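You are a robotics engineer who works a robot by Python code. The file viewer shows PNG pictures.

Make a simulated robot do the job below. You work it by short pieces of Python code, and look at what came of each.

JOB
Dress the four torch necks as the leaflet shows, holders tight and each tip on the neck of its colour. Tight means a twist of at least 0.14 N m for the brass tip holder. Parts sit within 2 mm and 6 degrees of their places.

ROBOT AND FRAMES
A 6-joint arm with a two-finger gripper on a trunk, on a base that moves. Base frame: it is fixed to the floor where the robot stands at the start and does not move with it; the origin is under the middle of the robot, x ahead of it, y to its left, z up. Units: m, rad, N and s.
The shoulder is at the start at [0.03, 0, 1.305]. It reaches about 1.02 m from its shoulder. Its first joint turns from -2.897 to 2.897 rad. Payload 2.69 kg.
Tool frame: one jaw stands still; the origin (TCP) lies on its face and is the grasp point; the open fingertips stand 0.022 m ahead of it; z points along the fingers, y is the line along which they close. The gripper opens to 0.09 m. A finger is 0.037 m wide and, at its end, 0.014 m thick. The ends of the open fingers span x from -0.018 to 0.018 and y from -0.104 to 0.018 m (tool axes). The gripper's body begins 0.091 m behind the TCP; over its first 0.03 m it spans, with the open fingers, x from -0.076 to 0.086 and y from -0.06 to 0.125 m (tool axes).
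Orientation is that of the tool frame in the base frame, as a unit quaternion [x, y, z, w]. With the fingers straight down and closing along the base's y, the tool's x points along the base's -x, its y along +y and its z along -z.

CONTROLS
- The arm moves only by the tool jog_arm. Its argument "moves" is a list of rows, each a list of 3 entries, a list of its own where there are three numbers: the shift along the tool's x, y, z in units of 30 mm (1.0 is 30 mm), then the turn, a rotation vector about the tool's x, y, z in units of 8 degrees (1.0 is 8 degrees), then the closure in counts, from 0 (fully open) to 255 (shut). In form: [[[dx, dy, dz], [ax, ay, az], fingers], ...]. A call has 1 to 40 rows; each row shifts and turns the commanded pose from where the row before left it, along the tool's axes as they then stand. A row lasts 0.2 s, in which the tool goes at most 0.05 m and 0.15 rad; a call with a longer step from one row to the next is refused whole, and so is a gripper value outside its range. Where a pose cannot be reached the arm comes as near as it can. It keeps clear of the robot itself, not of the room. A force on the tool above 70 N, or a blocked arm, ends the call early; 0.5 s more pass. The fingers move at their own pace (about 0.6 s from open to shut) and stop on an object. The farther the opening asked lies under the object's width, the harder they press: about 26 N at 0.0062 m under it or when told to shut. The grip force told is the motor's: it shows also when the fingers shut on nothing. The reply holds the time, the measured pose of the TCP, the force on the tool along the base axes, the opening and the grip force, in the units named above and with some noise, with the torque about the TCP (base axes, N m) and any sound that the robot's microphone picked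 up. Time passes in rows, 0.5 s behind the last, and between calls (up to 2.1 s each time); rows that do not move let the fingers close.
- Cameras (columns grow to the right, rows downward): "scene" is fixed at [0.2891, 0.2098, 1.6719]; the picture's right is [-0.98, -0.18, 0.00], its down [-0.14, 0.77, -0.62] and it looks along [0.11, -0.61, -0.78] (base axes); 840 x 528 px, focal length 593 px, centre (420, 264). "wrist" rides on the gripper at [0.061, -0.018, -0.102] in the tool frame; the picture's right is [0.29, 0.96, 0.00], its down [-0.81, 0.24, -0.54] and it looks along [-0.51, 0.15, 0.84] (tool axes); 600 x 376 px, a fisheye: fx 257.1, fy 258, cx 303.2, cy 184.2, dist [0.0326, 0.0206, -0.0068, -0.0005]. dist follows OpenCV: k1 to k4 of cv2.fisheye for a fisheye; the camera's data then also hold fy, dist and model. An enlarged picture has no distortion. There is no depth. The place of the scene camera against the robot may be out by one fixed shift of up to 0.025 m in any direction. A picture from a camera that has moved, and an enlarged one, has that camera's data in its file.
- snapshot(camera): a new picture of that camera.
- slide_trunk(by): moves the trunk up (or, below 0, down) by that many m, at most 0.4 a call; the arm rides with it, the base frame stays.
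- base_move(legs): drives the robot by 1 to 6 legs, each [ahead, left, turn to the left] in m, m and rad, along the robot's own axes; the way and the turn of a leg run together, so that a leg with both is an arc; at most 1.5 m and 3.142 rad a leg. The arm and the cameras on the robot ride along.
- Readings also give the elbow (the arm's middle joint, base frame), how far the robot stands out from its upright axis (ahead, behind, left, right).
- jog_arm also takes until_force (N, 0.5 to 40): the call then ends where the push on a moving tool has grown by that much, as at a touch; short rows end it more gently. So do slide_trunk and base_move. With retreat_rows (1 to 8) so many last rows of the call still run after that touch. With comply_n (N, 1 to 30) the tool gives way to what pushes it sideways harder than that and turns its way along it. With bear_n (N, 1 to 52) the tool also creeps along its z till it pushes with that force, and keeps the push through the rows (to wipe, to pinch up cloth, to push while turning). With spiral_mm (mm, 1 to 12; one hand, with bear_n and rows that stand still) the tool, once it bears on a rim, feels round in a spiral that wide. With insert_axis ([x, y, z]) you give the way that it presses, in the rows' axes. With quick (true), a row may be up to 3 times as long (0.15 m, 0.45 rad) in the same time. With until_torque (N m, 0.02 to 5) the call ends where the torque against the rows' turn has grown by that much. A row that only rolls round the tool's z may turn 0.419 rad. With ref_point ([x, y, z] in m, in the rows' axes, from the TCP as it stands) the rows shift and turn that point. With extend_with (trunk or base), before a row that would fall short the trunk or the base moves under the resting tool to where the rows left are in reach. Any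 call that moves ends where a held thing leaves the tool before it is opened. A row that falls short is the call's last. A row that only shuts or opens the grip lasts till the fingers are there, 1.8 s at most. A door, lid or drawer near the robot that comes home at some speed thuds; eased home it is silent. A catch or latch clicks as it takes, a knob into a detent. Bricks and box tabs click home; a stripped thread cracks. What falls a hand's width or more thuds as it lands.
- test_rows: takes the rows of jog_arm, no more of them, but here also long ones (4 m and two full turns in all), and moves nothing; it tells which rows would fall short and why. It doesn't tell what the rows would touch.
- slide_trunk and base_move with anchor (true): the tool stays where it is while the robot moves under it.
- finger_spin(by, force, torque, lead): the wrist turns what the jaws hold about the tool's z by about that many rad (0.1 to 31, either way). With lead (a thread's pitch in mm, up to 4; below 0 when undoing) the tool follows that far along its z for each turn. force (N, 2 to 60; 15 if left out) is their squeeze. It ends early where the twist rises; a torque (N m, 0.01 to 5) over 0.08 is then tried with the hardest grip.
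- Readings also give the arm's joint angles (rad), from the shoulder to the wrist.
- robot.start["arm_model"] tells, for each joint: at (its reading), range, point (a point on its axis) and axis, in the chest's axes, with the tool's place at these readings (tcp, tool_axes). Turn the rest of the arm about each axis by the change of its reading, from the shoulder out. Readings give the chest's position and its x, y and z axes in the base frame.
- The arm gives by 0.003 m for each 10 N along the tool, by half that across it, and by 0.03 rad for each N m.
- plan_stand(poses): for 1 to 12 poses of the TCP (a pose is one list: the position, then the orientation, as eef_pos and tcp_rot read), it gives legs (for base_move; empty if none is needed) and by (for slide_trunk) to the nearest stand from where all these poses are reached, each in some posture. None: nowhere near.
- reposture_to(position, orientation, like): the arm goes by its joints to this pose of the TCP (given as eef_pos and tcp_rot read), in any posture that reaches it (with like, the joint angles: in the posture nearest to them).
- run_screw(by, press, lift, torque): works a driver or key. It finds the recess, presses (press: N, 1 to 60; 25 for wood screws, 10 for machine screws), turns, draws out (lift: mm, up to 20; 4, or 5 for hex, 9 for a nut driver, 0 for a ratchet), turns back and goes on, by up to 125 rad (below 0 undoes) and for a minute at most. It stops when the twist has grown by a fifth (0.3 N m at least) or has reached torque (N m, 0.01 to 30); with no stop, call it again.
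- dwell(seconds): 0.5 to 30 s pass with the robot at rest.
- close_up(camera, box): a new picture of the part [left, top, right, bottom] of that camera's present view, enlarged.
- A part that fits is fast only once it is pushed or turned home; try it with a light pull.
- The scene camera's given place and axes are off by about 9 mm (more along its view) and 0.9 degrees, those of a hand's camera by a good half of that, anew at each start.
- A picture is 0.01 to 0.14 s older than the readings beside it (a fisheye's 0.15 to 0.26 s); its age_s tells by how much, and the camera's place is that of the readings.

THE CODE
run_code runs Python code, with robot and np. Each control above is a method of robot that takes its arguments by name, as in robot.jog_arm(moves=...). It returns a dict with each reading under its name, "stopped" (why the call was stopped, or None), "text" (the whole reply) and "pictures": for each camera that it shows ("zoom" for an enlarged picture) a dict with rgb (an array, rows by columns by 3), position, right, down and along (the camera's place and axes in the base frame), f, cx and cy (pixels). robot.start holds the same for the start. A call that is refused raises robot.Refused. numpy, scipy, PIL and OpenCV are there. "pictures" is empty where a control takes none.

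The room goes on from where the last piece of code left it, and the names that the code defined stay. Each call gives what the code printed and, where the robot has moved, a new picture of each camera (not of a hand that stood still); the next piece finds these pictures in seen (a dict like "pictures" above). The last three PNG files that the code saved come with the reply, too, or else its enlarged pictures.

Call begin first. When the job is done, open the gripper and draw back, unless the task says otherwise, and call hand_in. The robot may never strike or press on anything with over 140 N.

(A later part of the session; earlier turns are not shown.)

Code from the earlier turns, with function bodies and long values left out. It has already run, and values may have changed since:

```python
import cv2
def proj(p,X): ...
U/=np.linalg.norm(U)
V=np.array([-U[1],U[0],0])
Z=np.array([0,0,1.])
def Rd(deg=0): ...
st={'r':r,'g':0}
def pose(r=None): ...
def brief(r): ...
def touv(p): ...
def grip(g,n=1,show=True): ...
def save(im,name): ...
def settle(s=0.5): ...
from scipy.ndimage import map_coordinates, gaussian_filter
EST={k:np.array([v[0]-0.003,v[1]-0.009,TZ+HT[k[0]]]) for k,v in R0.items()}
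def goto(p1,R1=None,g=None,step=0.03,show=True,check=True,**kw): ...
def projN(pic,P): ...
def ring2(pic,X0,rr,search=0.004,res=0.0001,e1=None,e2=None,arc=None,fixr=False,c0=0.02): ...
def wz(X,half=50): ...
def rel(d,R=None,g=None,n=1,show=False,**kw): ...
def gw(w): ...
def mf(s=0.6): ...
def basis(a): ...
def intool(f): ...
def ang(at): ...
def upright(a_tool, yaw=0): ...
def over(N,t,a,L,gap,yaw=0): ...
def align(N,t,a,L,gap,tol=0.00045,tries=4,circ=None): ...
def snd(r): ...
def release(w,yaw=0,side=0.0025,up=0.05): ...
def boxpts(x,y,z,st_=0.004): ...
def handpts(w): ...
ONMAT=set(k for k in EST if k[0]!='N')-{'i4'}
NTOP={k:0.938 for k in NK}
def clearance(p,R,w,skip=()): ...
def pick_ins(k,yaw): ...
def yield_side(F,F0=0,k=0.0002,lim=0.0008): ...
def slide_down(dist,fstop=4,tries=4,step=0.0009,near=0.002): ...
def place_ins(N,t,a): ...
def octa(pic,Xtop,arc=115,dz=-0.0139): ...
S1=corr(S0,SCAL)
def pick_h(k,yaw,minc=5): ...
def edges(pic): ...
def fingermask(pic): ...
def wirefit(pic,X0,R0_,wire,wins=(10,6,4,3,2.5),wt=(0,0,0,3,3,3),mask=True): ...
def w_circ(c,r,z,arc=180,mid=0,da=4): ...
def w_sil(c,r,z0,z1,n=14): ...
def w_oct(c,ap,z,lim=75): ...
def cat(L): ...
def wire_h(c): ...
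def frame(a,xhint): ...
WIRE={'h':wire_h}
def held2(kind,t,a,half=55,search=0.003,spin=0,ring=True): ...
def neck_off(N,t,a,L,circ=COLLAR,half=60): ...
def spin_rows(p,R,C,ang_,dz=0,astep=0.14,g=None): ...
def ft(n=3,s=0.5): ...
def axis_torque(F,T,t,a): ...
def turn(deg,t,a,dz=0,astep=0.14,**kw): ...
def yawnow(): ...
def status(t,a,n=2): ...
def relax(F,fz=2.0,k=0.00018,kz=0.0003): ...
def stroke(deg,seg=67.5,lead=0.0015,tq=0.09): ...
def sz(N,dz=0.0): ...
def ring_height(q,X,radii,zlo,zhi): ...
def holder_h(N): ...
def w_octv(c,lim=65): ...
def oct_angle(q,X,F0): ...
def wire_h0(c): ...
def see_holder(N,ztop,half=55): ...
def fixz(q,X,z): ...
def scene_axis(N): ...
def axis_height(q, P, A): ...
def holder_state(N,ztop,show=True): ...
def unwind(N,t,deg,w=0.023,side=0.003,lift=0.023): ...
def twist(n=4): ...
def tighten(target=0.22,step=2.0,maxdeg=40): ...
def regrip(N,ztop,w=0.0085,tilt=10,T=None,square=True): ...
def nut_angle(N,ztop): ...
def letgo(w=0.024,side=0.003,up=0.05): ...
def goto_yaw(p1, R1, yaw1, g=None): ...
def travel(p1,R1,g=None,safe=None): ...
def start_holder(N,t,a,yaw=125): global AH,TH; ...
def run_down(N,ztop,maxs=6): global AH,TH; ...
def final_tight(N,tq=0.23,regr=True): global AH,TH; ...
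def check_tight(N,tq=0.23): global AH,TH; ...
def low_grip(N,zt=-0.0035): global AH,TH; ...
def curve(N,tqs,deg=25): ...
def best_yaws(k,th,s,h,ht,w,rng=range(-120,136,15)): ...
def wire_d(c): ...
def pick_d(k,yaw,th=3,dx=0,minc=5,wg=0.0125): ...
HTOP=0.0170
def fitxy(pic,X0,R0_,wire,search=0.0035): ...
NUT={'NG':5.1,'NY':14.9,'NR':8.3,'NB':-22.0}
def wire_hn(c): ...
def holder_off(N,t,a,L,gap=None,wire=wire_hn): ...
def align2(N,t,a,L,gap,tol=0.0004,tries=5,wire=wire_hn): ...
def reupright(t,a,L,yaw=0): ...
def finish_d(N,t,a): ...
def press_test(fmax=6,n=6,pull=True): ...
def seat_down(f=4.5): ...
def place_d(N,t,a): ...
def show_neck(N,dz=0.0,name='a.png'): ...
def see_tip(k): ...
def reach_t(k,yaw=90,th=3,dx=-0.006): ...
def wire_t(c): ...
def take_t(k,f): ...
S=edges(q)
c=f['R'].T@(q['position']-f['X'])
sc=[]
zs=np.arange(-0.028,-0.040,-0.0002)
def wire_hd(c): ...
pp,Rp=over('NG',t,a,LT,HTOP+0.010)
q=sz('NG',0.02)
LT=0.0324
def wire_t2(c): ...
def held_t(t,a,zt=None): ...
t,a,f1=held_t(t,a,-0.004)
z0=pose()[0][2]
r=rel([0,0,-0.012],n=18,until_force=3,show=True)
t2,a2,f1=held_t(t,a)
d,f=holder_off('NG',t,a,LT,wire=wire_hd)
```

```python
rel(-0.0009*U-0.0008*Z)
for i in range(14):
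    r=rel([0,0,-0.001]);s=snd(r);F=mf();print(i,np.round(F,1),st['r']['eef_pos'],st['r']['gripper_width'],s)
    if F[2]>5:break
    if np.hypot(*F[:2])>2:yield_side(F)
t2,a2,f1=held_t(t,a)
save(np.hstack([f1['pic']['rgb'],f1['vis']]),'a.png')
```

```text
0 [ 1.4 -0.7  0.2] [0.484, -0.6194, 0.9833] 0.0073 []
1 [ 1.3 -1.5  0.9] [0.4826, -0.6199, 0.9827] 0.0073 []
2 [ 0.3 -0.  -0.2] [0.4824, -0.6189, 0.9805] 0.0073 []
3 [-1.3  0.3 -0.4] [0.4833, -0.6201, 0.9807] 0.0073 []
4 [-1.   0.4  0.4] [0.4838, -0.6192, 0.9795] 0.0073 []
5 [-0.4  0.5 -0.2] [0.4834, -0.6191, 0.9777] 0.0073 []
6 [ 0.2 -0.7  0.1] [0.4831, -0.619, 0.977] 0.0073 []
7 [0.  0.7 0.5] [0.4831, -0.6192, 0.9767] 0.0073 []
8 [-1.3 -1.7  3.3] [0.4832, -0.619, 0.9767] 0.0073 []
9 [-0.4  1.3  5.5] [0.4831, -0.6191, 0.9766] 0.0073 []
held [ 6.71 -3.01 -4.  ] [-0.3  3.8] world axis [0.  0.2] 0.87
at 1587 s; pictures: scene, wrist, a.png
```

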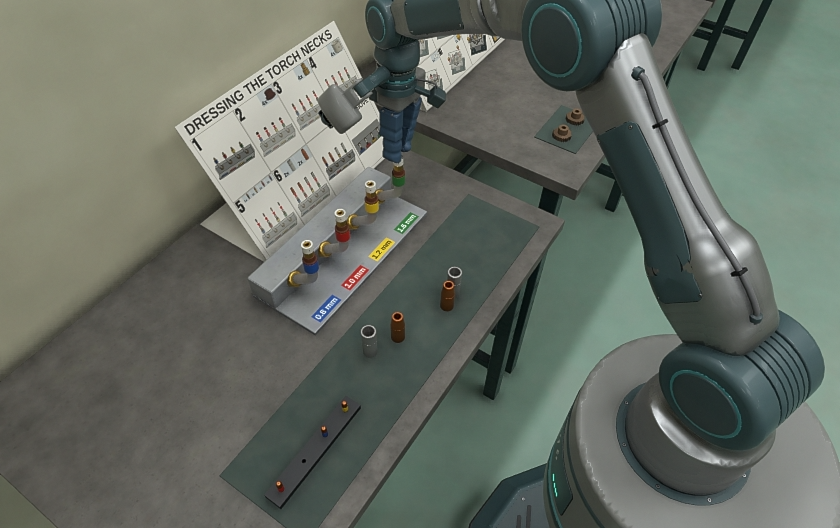

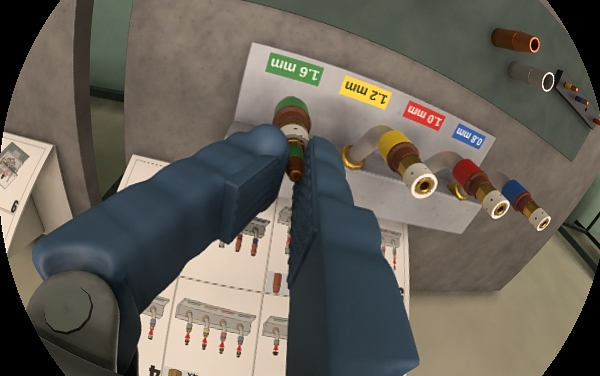

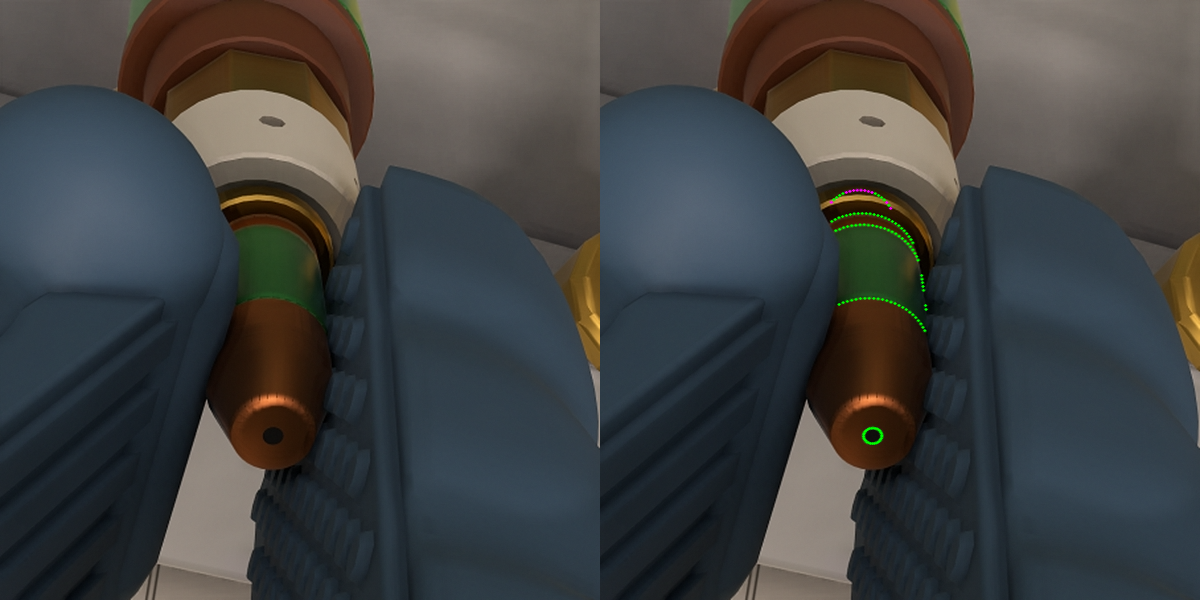

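```python
for i in range(7):
    r=rel([0,0,0.001]);s=snd(r);F=mf();print(i,np.round(F,1),st['r']['eef_pos'],st['r']['gripper_width'],s)
    if F[2]<-2.5:break
q=wz(EST['NG']+0.025*Z,45);save(q['rgb'],'a.png')
```

```text
0 [-0.2  1.1  4. ] [0.4831, -0.6191, 0.9766] 0.0073 []
1 [0.  0.6 1.8] [0.4831, -0.6192, 0.9766] 0.0073 []
2 [ 0.2  0.6 -0.3] [0.483, -0.6195, 0.9768] 0.0073 []
3 [ 0.4  0.8 -0.8] [0.4837, -0.6192, 0.9784] 0.0073 []
4 [-0.5  0.9 -0.6] [0.4839, -0.6192, 0.9788] 0.0073 []
5 [-0.2  1.2 -0.7] [0.4833, -0.6197, 0.9806] 0.0073 []
6 [ 0.1  1.1 -0.8] [0.4833, -0.6197, 0.9808] 0.0073 []
at 1594 s; pictures: scene, wrist, a.png
```

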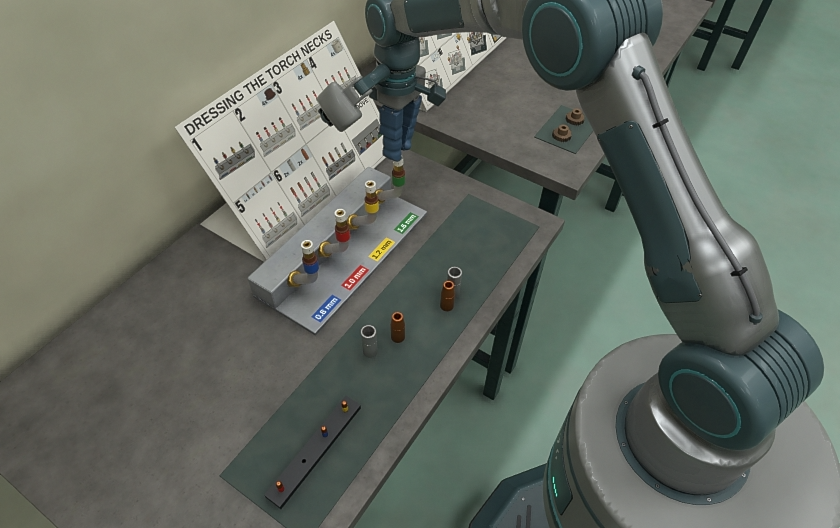

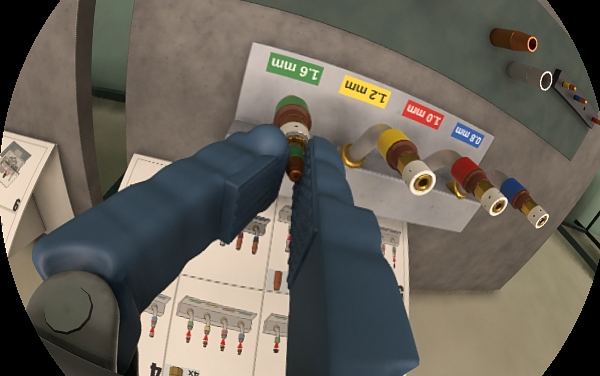

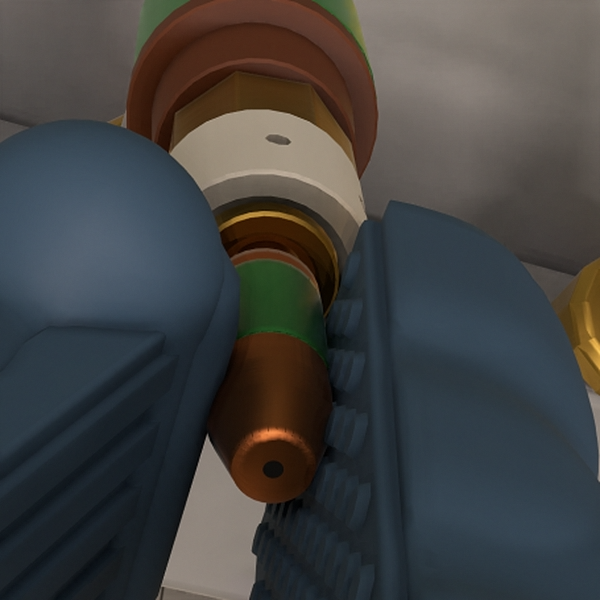

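```python
rel([0,0,-0.0035],n=4);seat_down()
letgo(w=0.016,side=0.002,up=0.045);NTOP['NG']=0.981
rel(-0.05*V+0.01*U,n=3);settle()
def tip_height(N):
    q=wz(EST[N]+0.022*Z,48);X=EST[N]+HTOP*Z
    f=fitxy(q,X,frame(Z,Rd(NUT[N])[:,0]),lambda c:cat([w_circ(c,0.00928,0,110),w_circ(c,0.00596,-0.0003,100),w_circ(c,0.0093,-0.0133,70),w_oct(c,0.008,-0.0254)]))
    S=edges(q);zs=np.arange(0.021,0.031,0.00005);sc=[]
    for z in zs:
        Xt=f['X']+z*Z;P,T=wire_t(q['position']-Xt);u=projN(q,Xt+P);tt=projN(q,Xt+P+1e-5*T)-u;tt/=np.linalg.norm(tt,axis=1,keepdims=True)
        s=S(u[:,0],u[:,1],tt[:,1],-tt[:,0]);sc.append((s/(s+0.03)).mean())
    z=zs[np.argmax(gaussian_filter(np.array(sc),2))];Xt=f['X']+z*Z;vis=f['vis']
    for u,v in projN(q,Xt+wire_t(q['position']-Xt)[0]):cv2.circle(vis,(int(u*16),int(v*16)),14,(0,255,255),-1,cv2.LINE_AA,4)
    print(N,'tip shoulder above holder top',round((z-0.0247)*1000,2),round(max(sc),2),round(f['inl'],2));return z,np.hstack([q['rgb'],vis])
z,im=tip_height('NG');save(im,'b.png');show_neck('NG',0.015)
```

```text
seat [0.4 1.1 6.2] 0.9764
[] t=1602.6 p=[0.483, -0.6173, 1.0201] F=[0.6, 0.1, -0.5] T=[-0.02, 0.01, 0.0] w=0.0162 gf=0.2 stop=None
NG tip shoulder above holder top 0.1 0.87 0.81
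at 1604 s; pictures: scene, wrist, b.png, a.png
```

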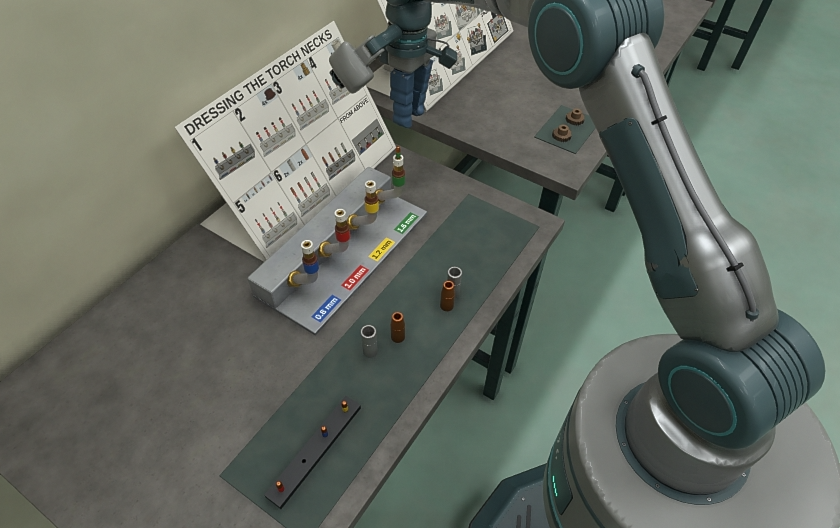

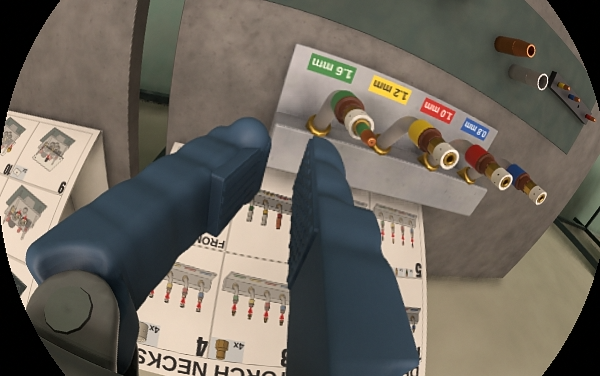

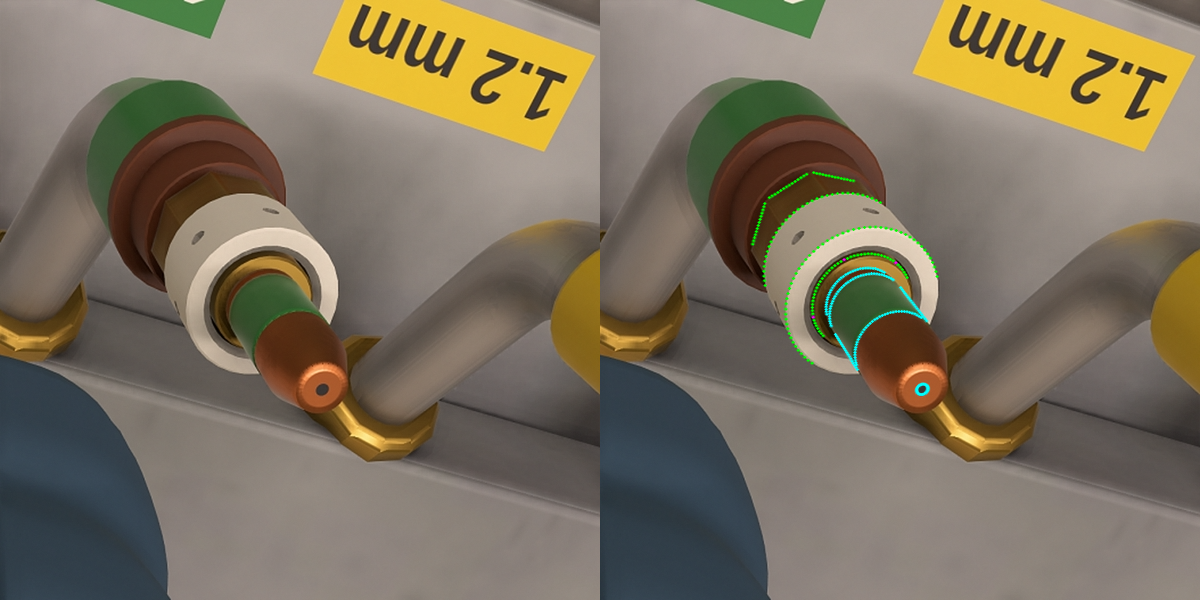

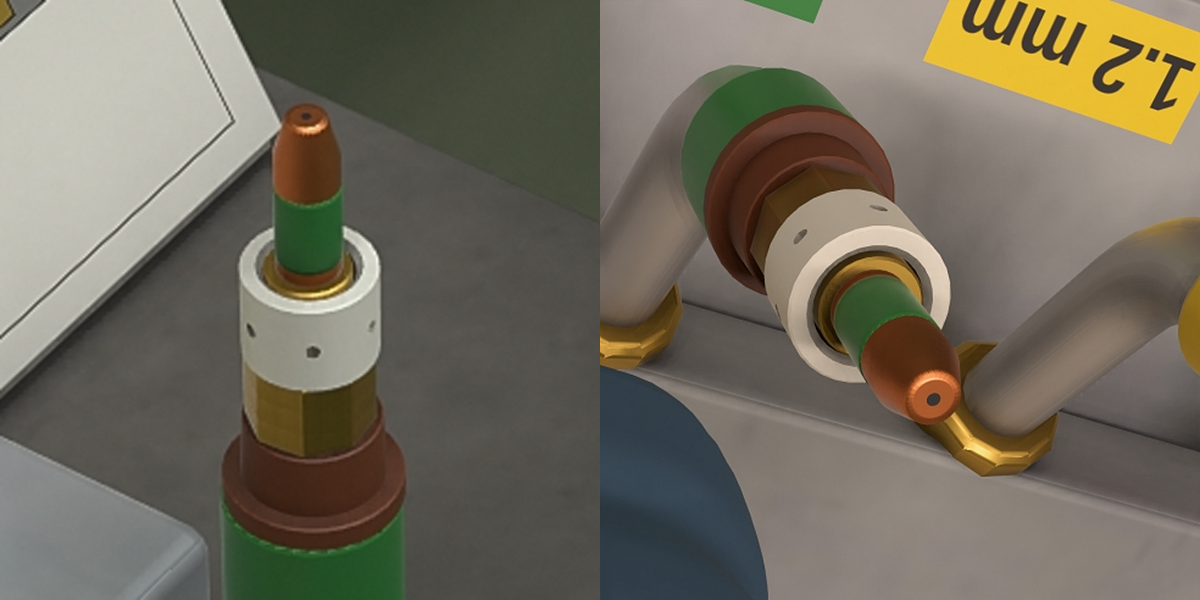

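```python
def press_top(N,ztop,yoff=0.003,fmax=12,yaw=0,xoff=0.0,g=None):
    R=Rd(yaw);p=np.array([*EST[N][:2],ztop+0.0212+0.006])-R[:,1]*yoff-R[:,0]*xoff
    p0,_=pose();goto([p[0],p[1],max(p0[2],p[2]+0.01)],R,g=g,show=False);goto(p,R,show=False,step=0.008)
    r=rel([0,0,-0.011],n=14,until_force=3,show=True)
    for i in range(12):
        r=rel([0,0,-0.001]);s=snd(r);F=mf();print('  ',np.round(F,1),st['r']['eef_pos'][2],s)
        if F[2]>fmax:break
    rel([0,0,0.03],n=6)
press_top('NG',0.9801,g=gw(0.03))
rel(-0.05*V+0.01*U,n=3);settle();z,im=tip_height('NG');save(im,'b.png')
```

```text
t=1608.6 p=[0.4755, -0.6229, 1.0011] F=[-0.2, 0.1, 0.2] T=[-0.03, 0.03, 0.0] w=0.0302 gf=0.1 stop=stopped in row 11: the force on the tool changed by as much as was asked; the commanded pose now lies on the row's line, as far along as the tool got
   [ 0.2 -0.   1.2] 1.0008 []
   [0.3 0.5 3.5] 1.0007 []
   [-0.2  0.8  6.2] 1.0015 []
   [-0.1  1.1  7.9] 1.0014 []
   [-0.1  1.2 10. ] 1.0014 []
   [-0.9  1.2 11.8] 1.0013 []
   [-1.1  1.9 14.5] 1.0012 []
NG tip shoulder above holder top 0.2 0.86 0.84
at 1618 s; pictures: scene, wrist, b.png
```

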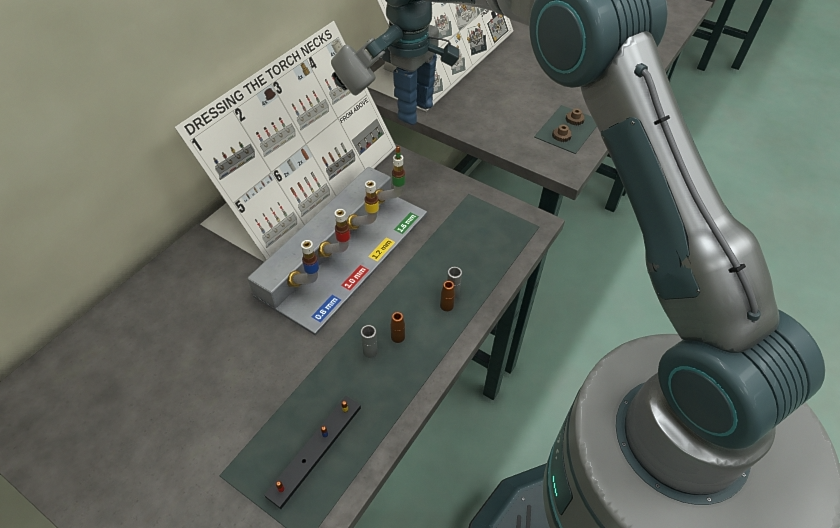

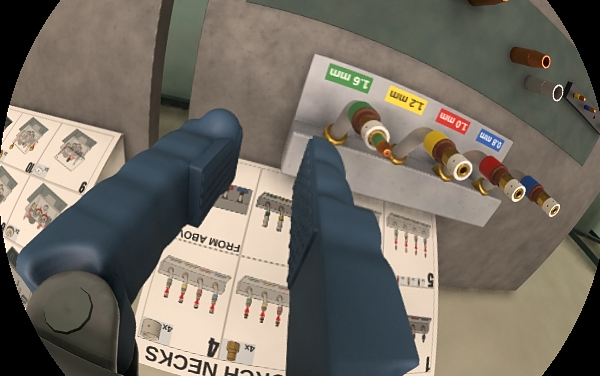

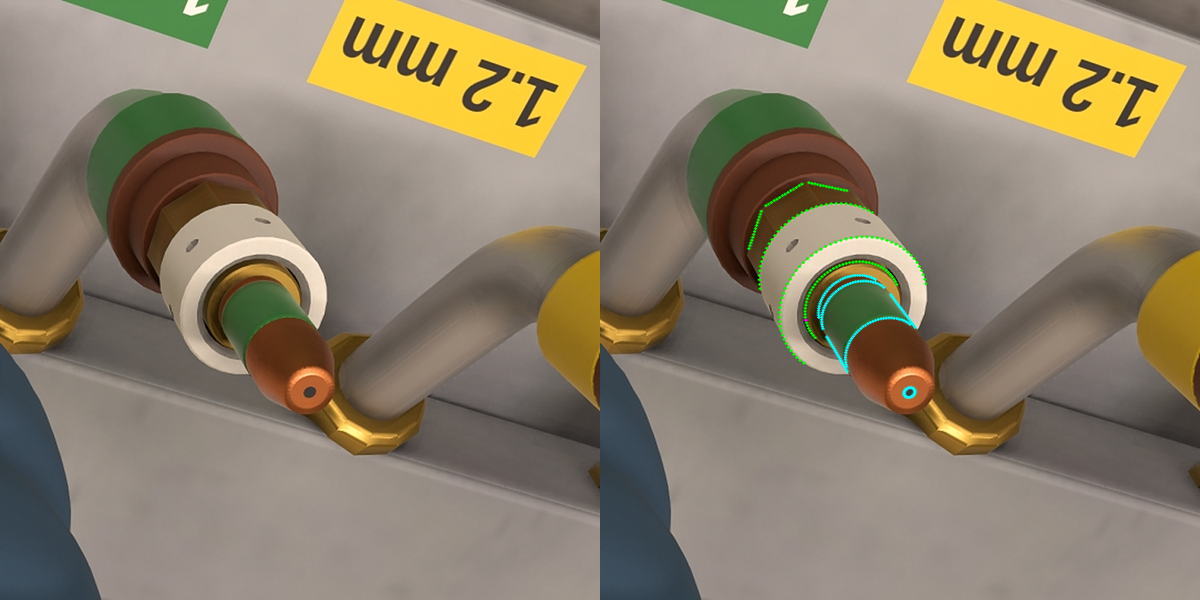

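```python
import inspect
s=robot.snapshot(camera='scene')['pictures']['scene']
from PIL import Image
im=cv2.resize(s['rgb'],None,fx=2,fy=2,interpolation=cv2.INTER_CUBIC)
for k in ['tY','tB','tR','NG','NY','NR','NB','nS1','nC1','nC2','nS2']:
    u,v=proj(S1,EST[k])*2
    cv2.putText(im,k,(int(u)+10,int(v)-10),cv2.FONT_HERSHEY_SIMPLEX,0.5,(255,0,255),1)
save(im,'a.png');print(pose())
```

```text
(array([ 0.4655, -0.6749,  1.0239]), array([[-0.9183,  0.3958, -0.0063],
       [ 0.3958,  0.9183, -0.0007],
       [ 0.0055, -0.0032, -1.    ]]))
at 1618 s; pictures: a.png
```

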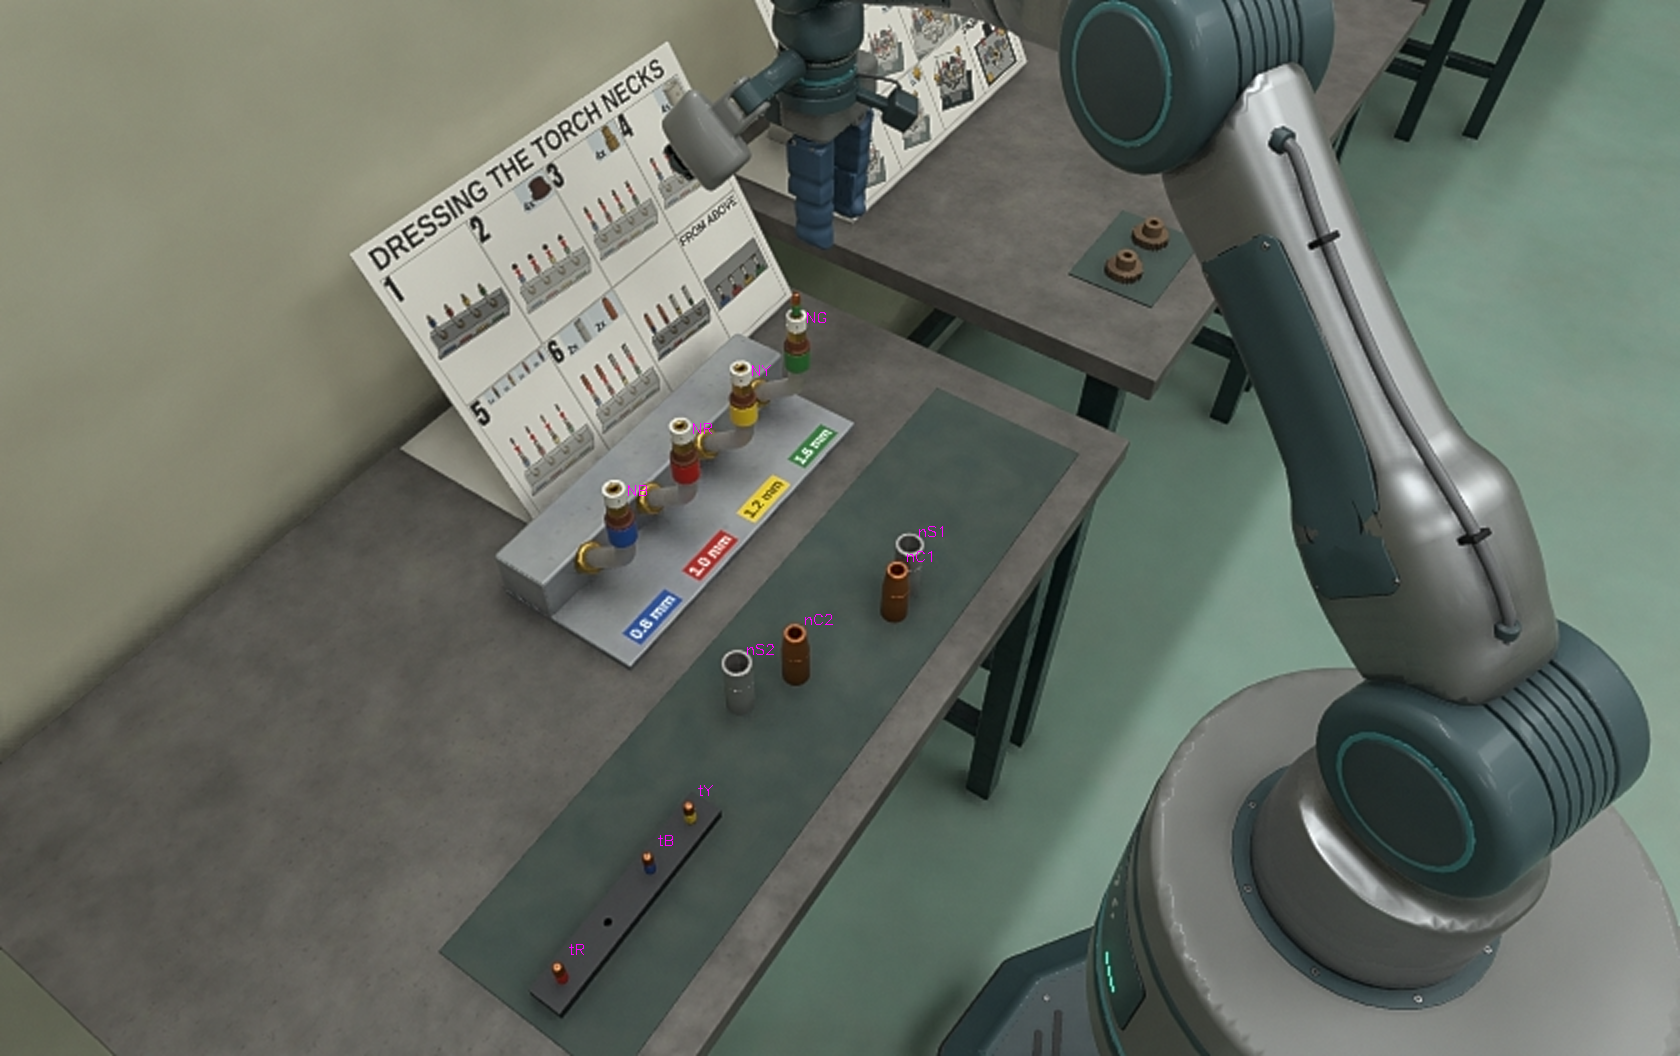

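```python
SAFE=1.06
e,f=reach_t('tY');save(f['vis'],'a.png')
```

```text
clear (18.0, 'tB')
to go [ -0.6  -2.6 -30.9] 0.97
to go [ 2.3  1.3 -7.7] 0.92
t=1632.8 p=[0.476, -0.1839, 0.8174] F=[0.3, 1.4, 0.1] T=[0.0, 0.01, 0.03] w=0.0165 gf=0.1 stop=stopped in row 13: the force on the tool changed by as much as was asked; the commanded pose now lies on the row's line, as far along as the tool got
[0.32 0.37 0.61]
left [-0.3 -1.2  1.2]
at 1633 s; pictures: scene, wrist, a.png
```

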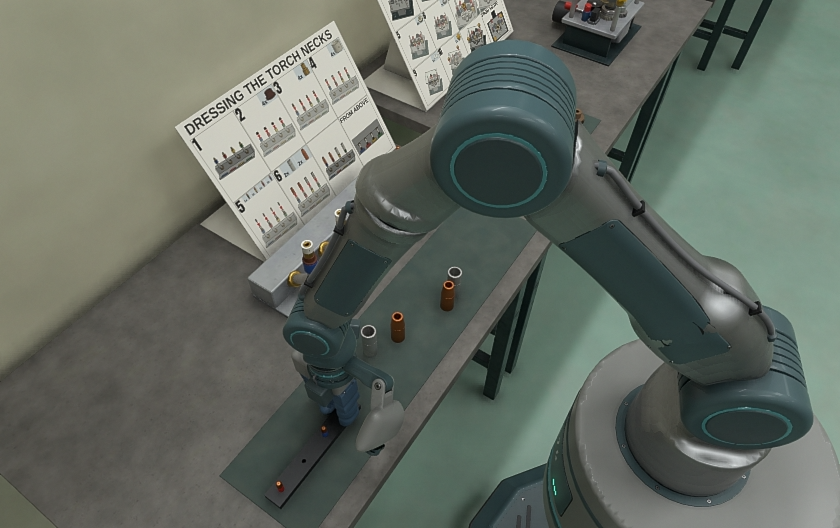

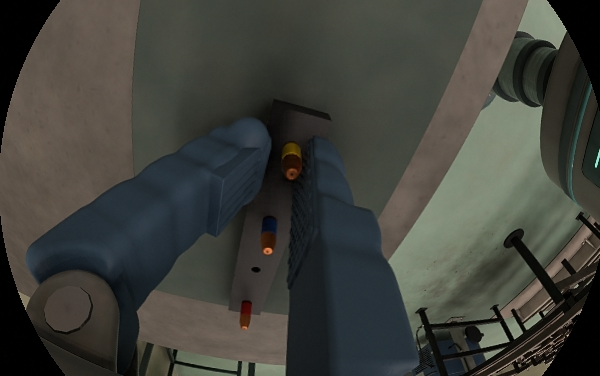

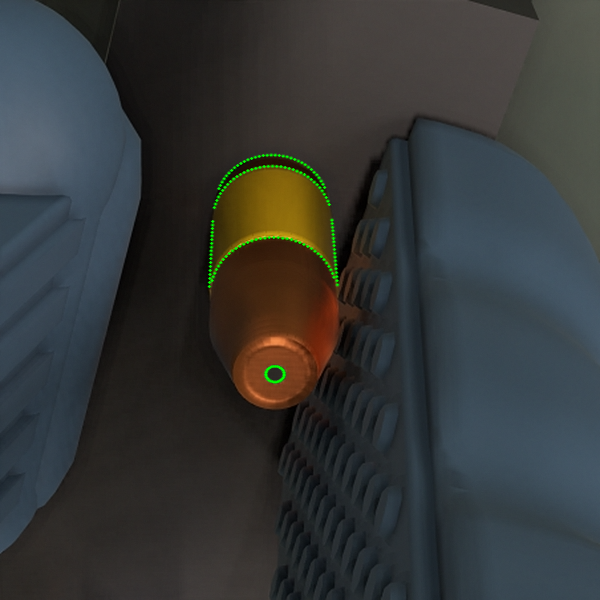

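```python
t,a,f=take_t('tY',f)
t,a,f=held_t(t,a,-0.004);save(f['vis'],'a.png')
```

```text
t=1634.3 p=[0.4761, -0.1844, 0.8174] F=[0.1, -1.3, 0.0] T=[0.0, -0.02, 0.0] w=0.0073 gf=19.3 stop=None
[1.1  0.02 0.52]
t=1638.5 p=[0.4756, -0.1837, 0.8306] F=[0.0, 0.8, -0.3] T=[0.0, -0.02, -0.01] w=0.0072 gf=17.8 stop=None
held [ 7.17 -2.96 -3.7 ] [-0.6  3.9] world axis [-0.8  0.6] 0.97
held [ 7.34 -3.03 -4.  ] [-0.6  3.8] world axis [-0.8  0.5] 0.92
at 1640 s; pictures: scene, wrist, a.png
```

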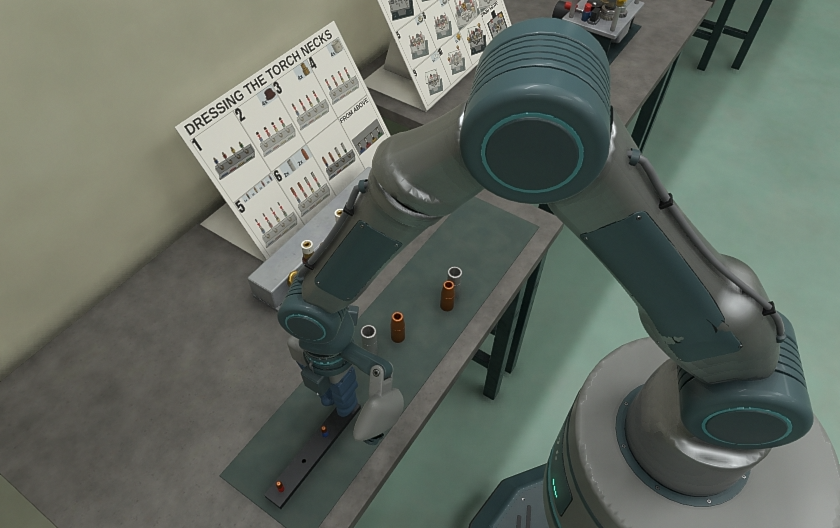

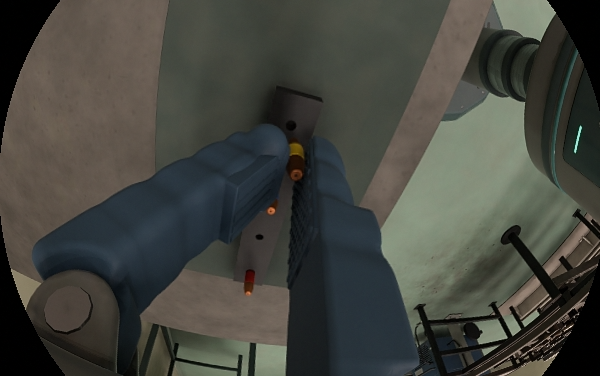

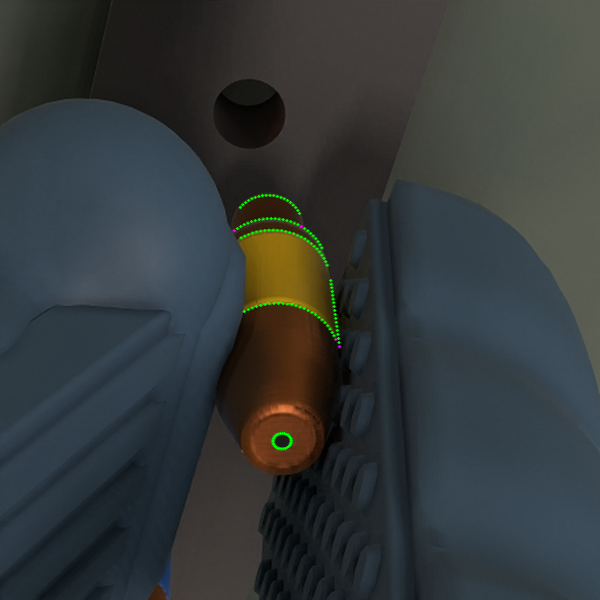

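```python
N='NY';LT=0.0324
p1,R1=over(N,t,a,LT,HTOP+0.008);print(clearance(p1-0.016*Z,R1,0.017,[N]))
travel(p1,R1)
t,a,f=held_t(t,a,-0.004);reupright(t,a,LT)
d,f2=align2(N,t,a,LT,0.002,tol=0.00035,wire=wire_hd)
save(np.hstack([f['vis'],f2['vis']]),'a.png');print(brief(st['r']))
```

```text
(22.5, 'NG')
held [ 7.32 -3.   -4.  ] [-0.8  4.1] world axis [ 0.2 -0.2] 0.87
 off [ 0.37  0.38 -5.4 ] 0.75
 off [ 1.23 -0.97 -1.82] 0.7
 off [ 0.82  0.23 -1.67] 0.75
 off [-0.33  0.87 -2.7 ] 0.69
 off [-0.83 -0.39 -2.51] 0.76
 off [ 0.66 -0.35 -3.48] 0.73
t=1654.1 p=[0.5189, -0.542, 0.9874] F=[-0.2, 0.2, 0.1] T=[0.0, -0.01, 0.01] w=0.0072 gf=18.0 stop=None
at 1654 s; pictures: scene, wrist, a.png
```

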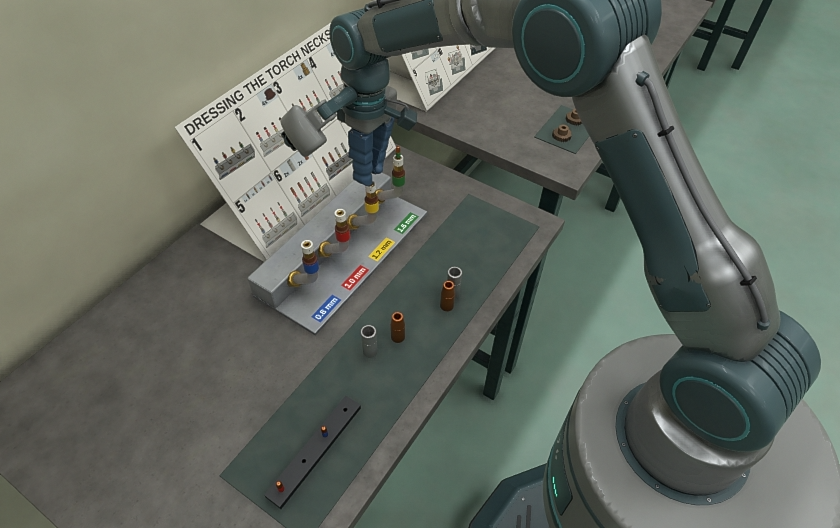

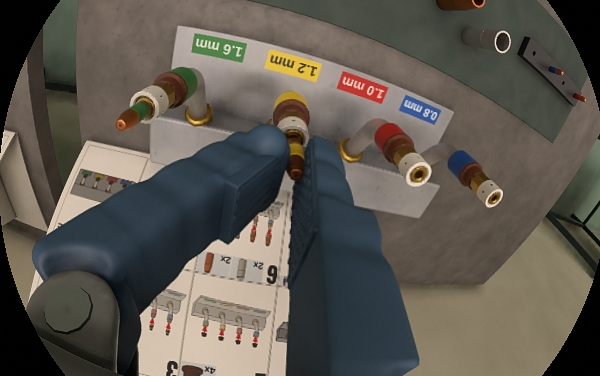

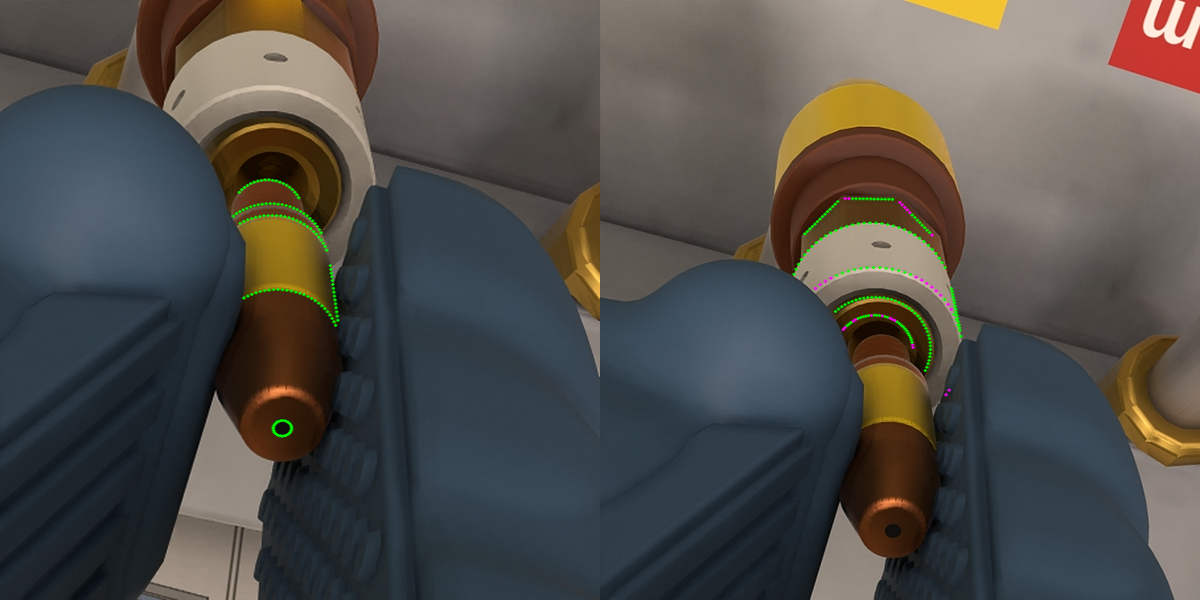

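```python
r=rel([0,0,-0.0125],n=18,until_force=2.5,show=True);F=mf();print(F,st['r']['eef_pos'])
q=wz(EST[N]+(HTOP+0.004)*Z,45);save(q['rgb'],'a.png')
```

```text
t=1655.6 p=[0.5195, -0.5422, 0.9843] F=[-0.9, -0.4, 0.4] T=[0.0, 0.01, 0.01] w=0.0072 gf=18.3 stop=stopped in row 5: the force on the tool changed by as much as was asked; the commanded pose now lies on the row's line, as far along as the tool got
[-0.21 -0.2   0.17] [0.5195, -0.5422, 0.9844]
at 1656 s; pictures: scene, wrist, a.png
```

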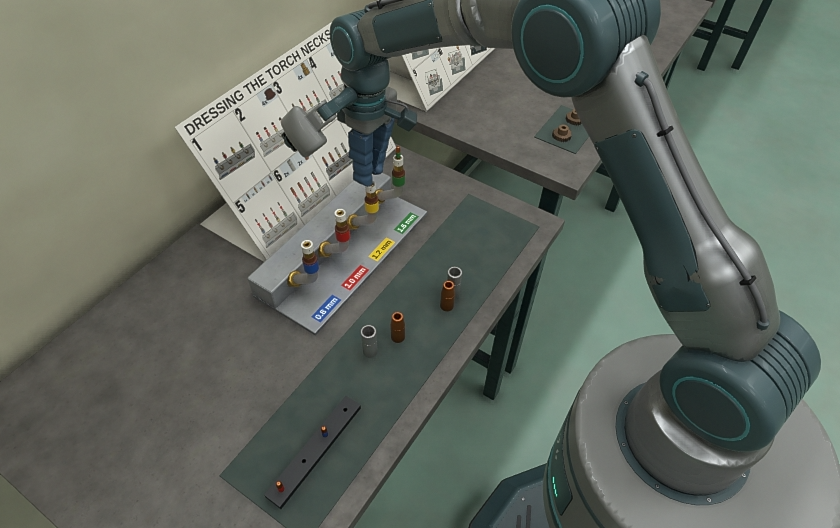

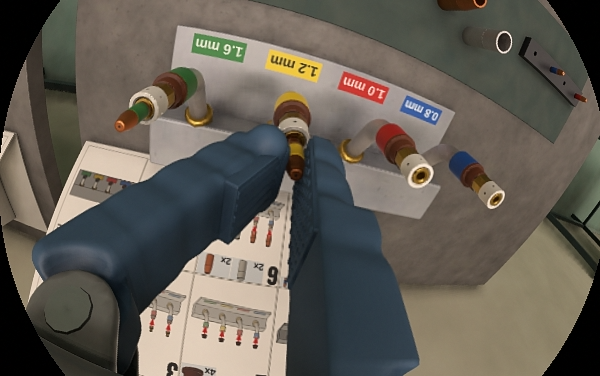

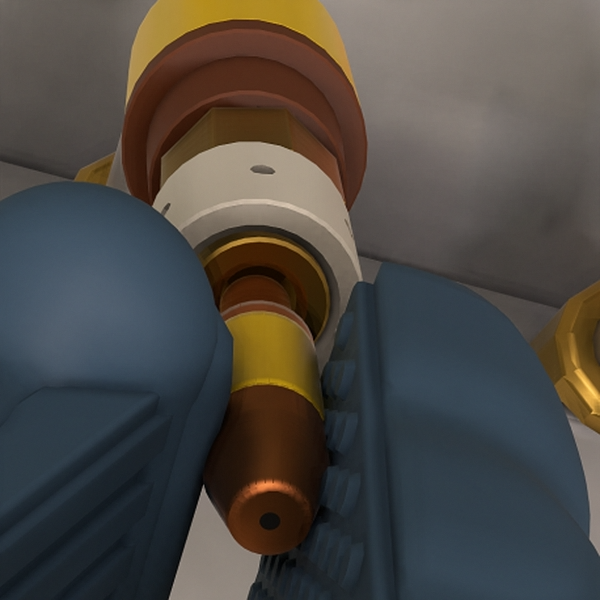

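```python
def step_in(nmax=12,fz=5):
    for i in range(nmax):
        r=rel([0,0,-0.001]);s=snd(r);F=mf();print('  ',np.round(touv(F),1),st['r']['eef_pos'][2],s)
        if F[2]>fz:break
        if np.hypot(*F[:2])>1.5:yield_side(F)
    return F
F=step_in(10,4.5)
q=wz(EST[N]+(HTOP+0.004)*Z,45);save(q['rgb'],'a.png')
```

```text
[-1.3  0.8 -0.2] 0.9837 []
   [-1.  -1.4  0.3] 0.9814 []
   [-1.9 -0.9  0.7] 0.9815 []
   [-0.3  0.2 -0. ] 0.9811 []
   [ 0.3  0.4 -0.4] 0.9792 []
   [0.5 0.7 0. ] 0.9787 []
   [ 1.3 -0.6  0.4] 0.9767 []
   [2.  0.9 0.5] 0.9778 []
   [0.9 1.5 1.5] 0.9778 []
   [-3.  -1.   5.6] 0.9765 []
at 1669 s; pictures: scene, wrist, a.png
```

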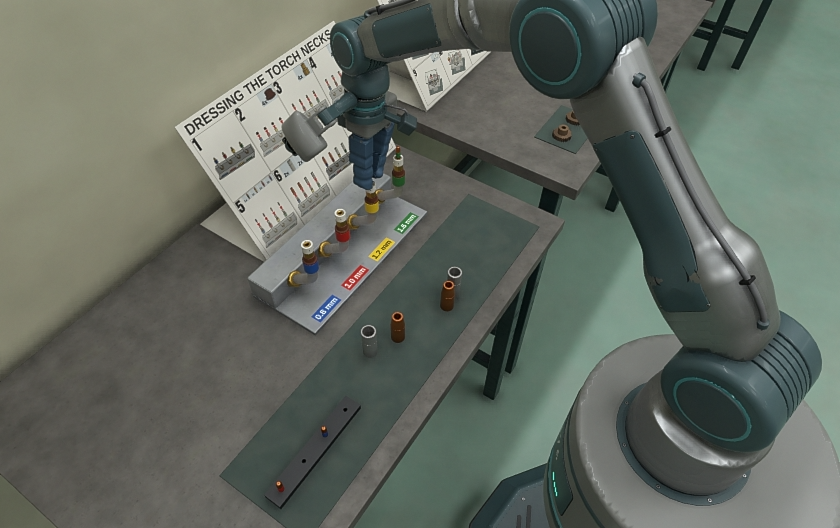

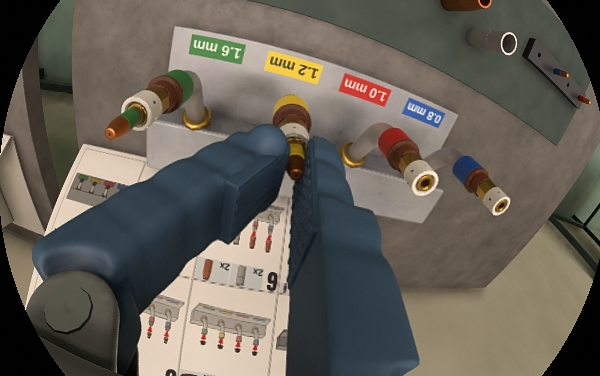

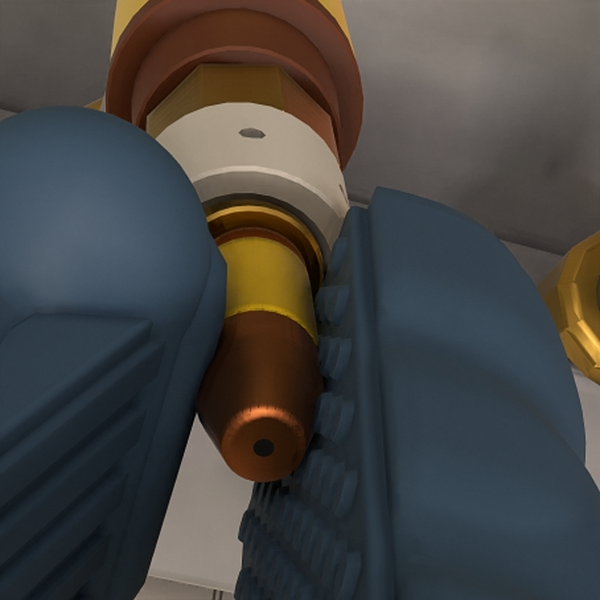

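```python
yield_side(F);rel([0,0,0.0006])
letgo(w=0.016,side=0.002,up=0.05);NTOP[N]=0.981
rel(-0.045*V+0.01*U,n=3);settle()
z,im=tip_height(N);save(im,'a.png')
```

```text
[] t=1672.7 p=[0.5168, -0.5408, 1.0246] F=[-0.4, 0.1, 0.0] T=[0.01, 0.0, -0.01] w=0.0163 gf=0.1 stop=None
NY tip shoulder above holder top -0.05 0.83 0.86
at 1674 s; pictures: scene, wrist, a.png
```

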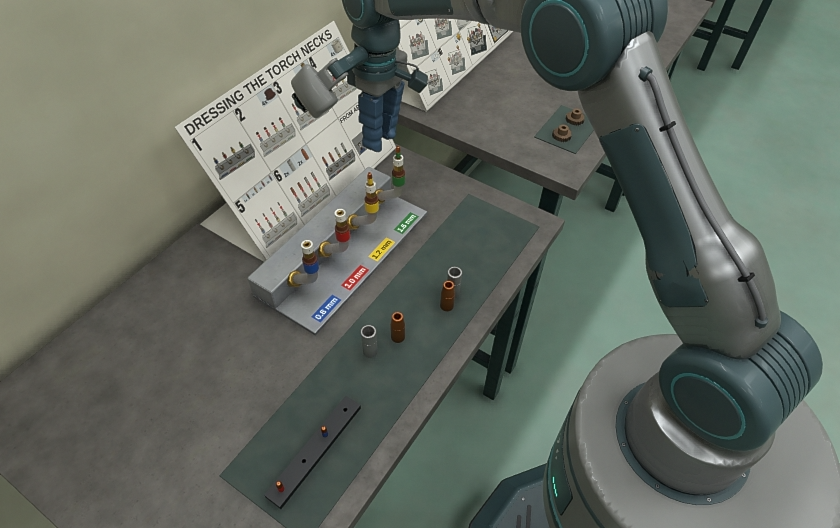

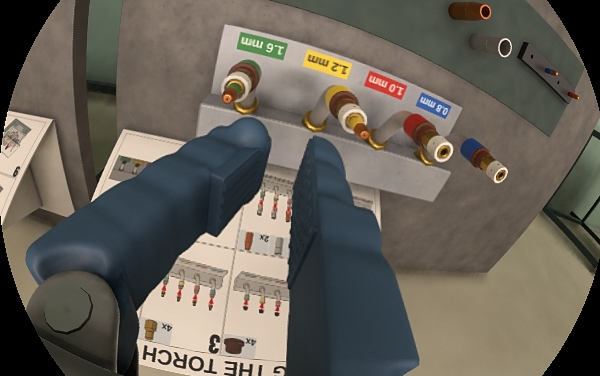

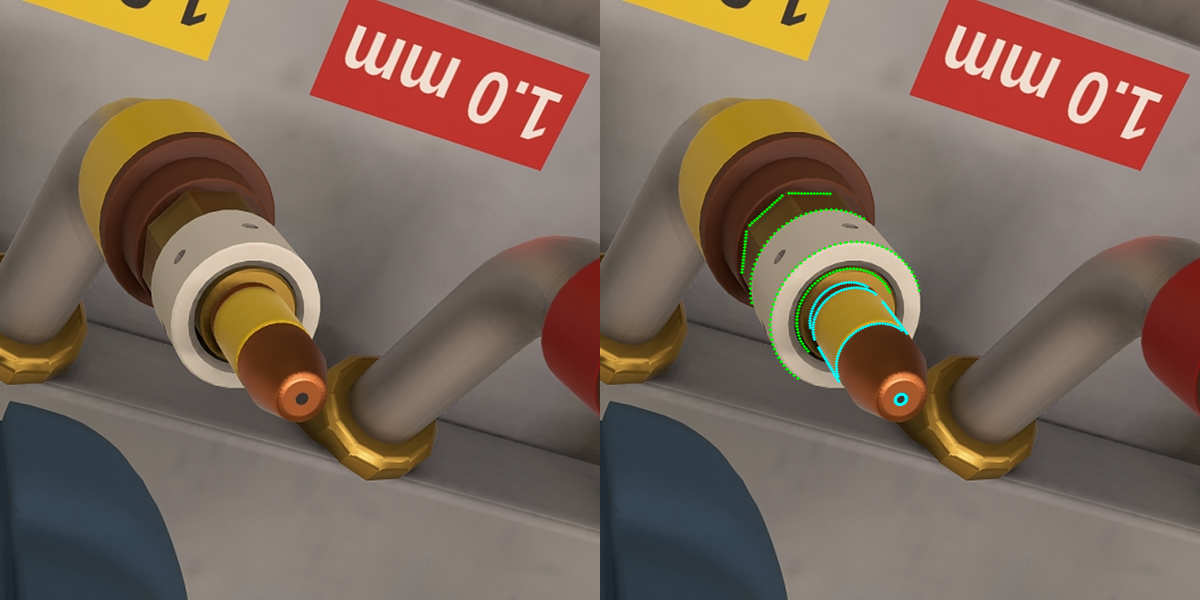

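```python
e,f=reach_t('tR');save(f['vis'],'a.png')
```

```text
clear (77.3, 'tB')
to go [  0.7  -0.7 -31.1] 0.97
to go [ 0.2 -0.8 -5.3] 0.97
t=1688.4 p=[0.5348, -0.0468, 0.8175] F=[0.1, -0.3, 1.0] T=[-0.04, 0.04, -0.05] w=0.0163 gf=0.1 stop=stopped in row 14: the force on the tool changed by as much as was asked; the commanded pose now lies on the row's line, as far along as the tool got
[-0.13 -0.77  0.84]
left [1.1 0.1 0.4]
at 1689 s; pictures: scene, wrist, a.png
```

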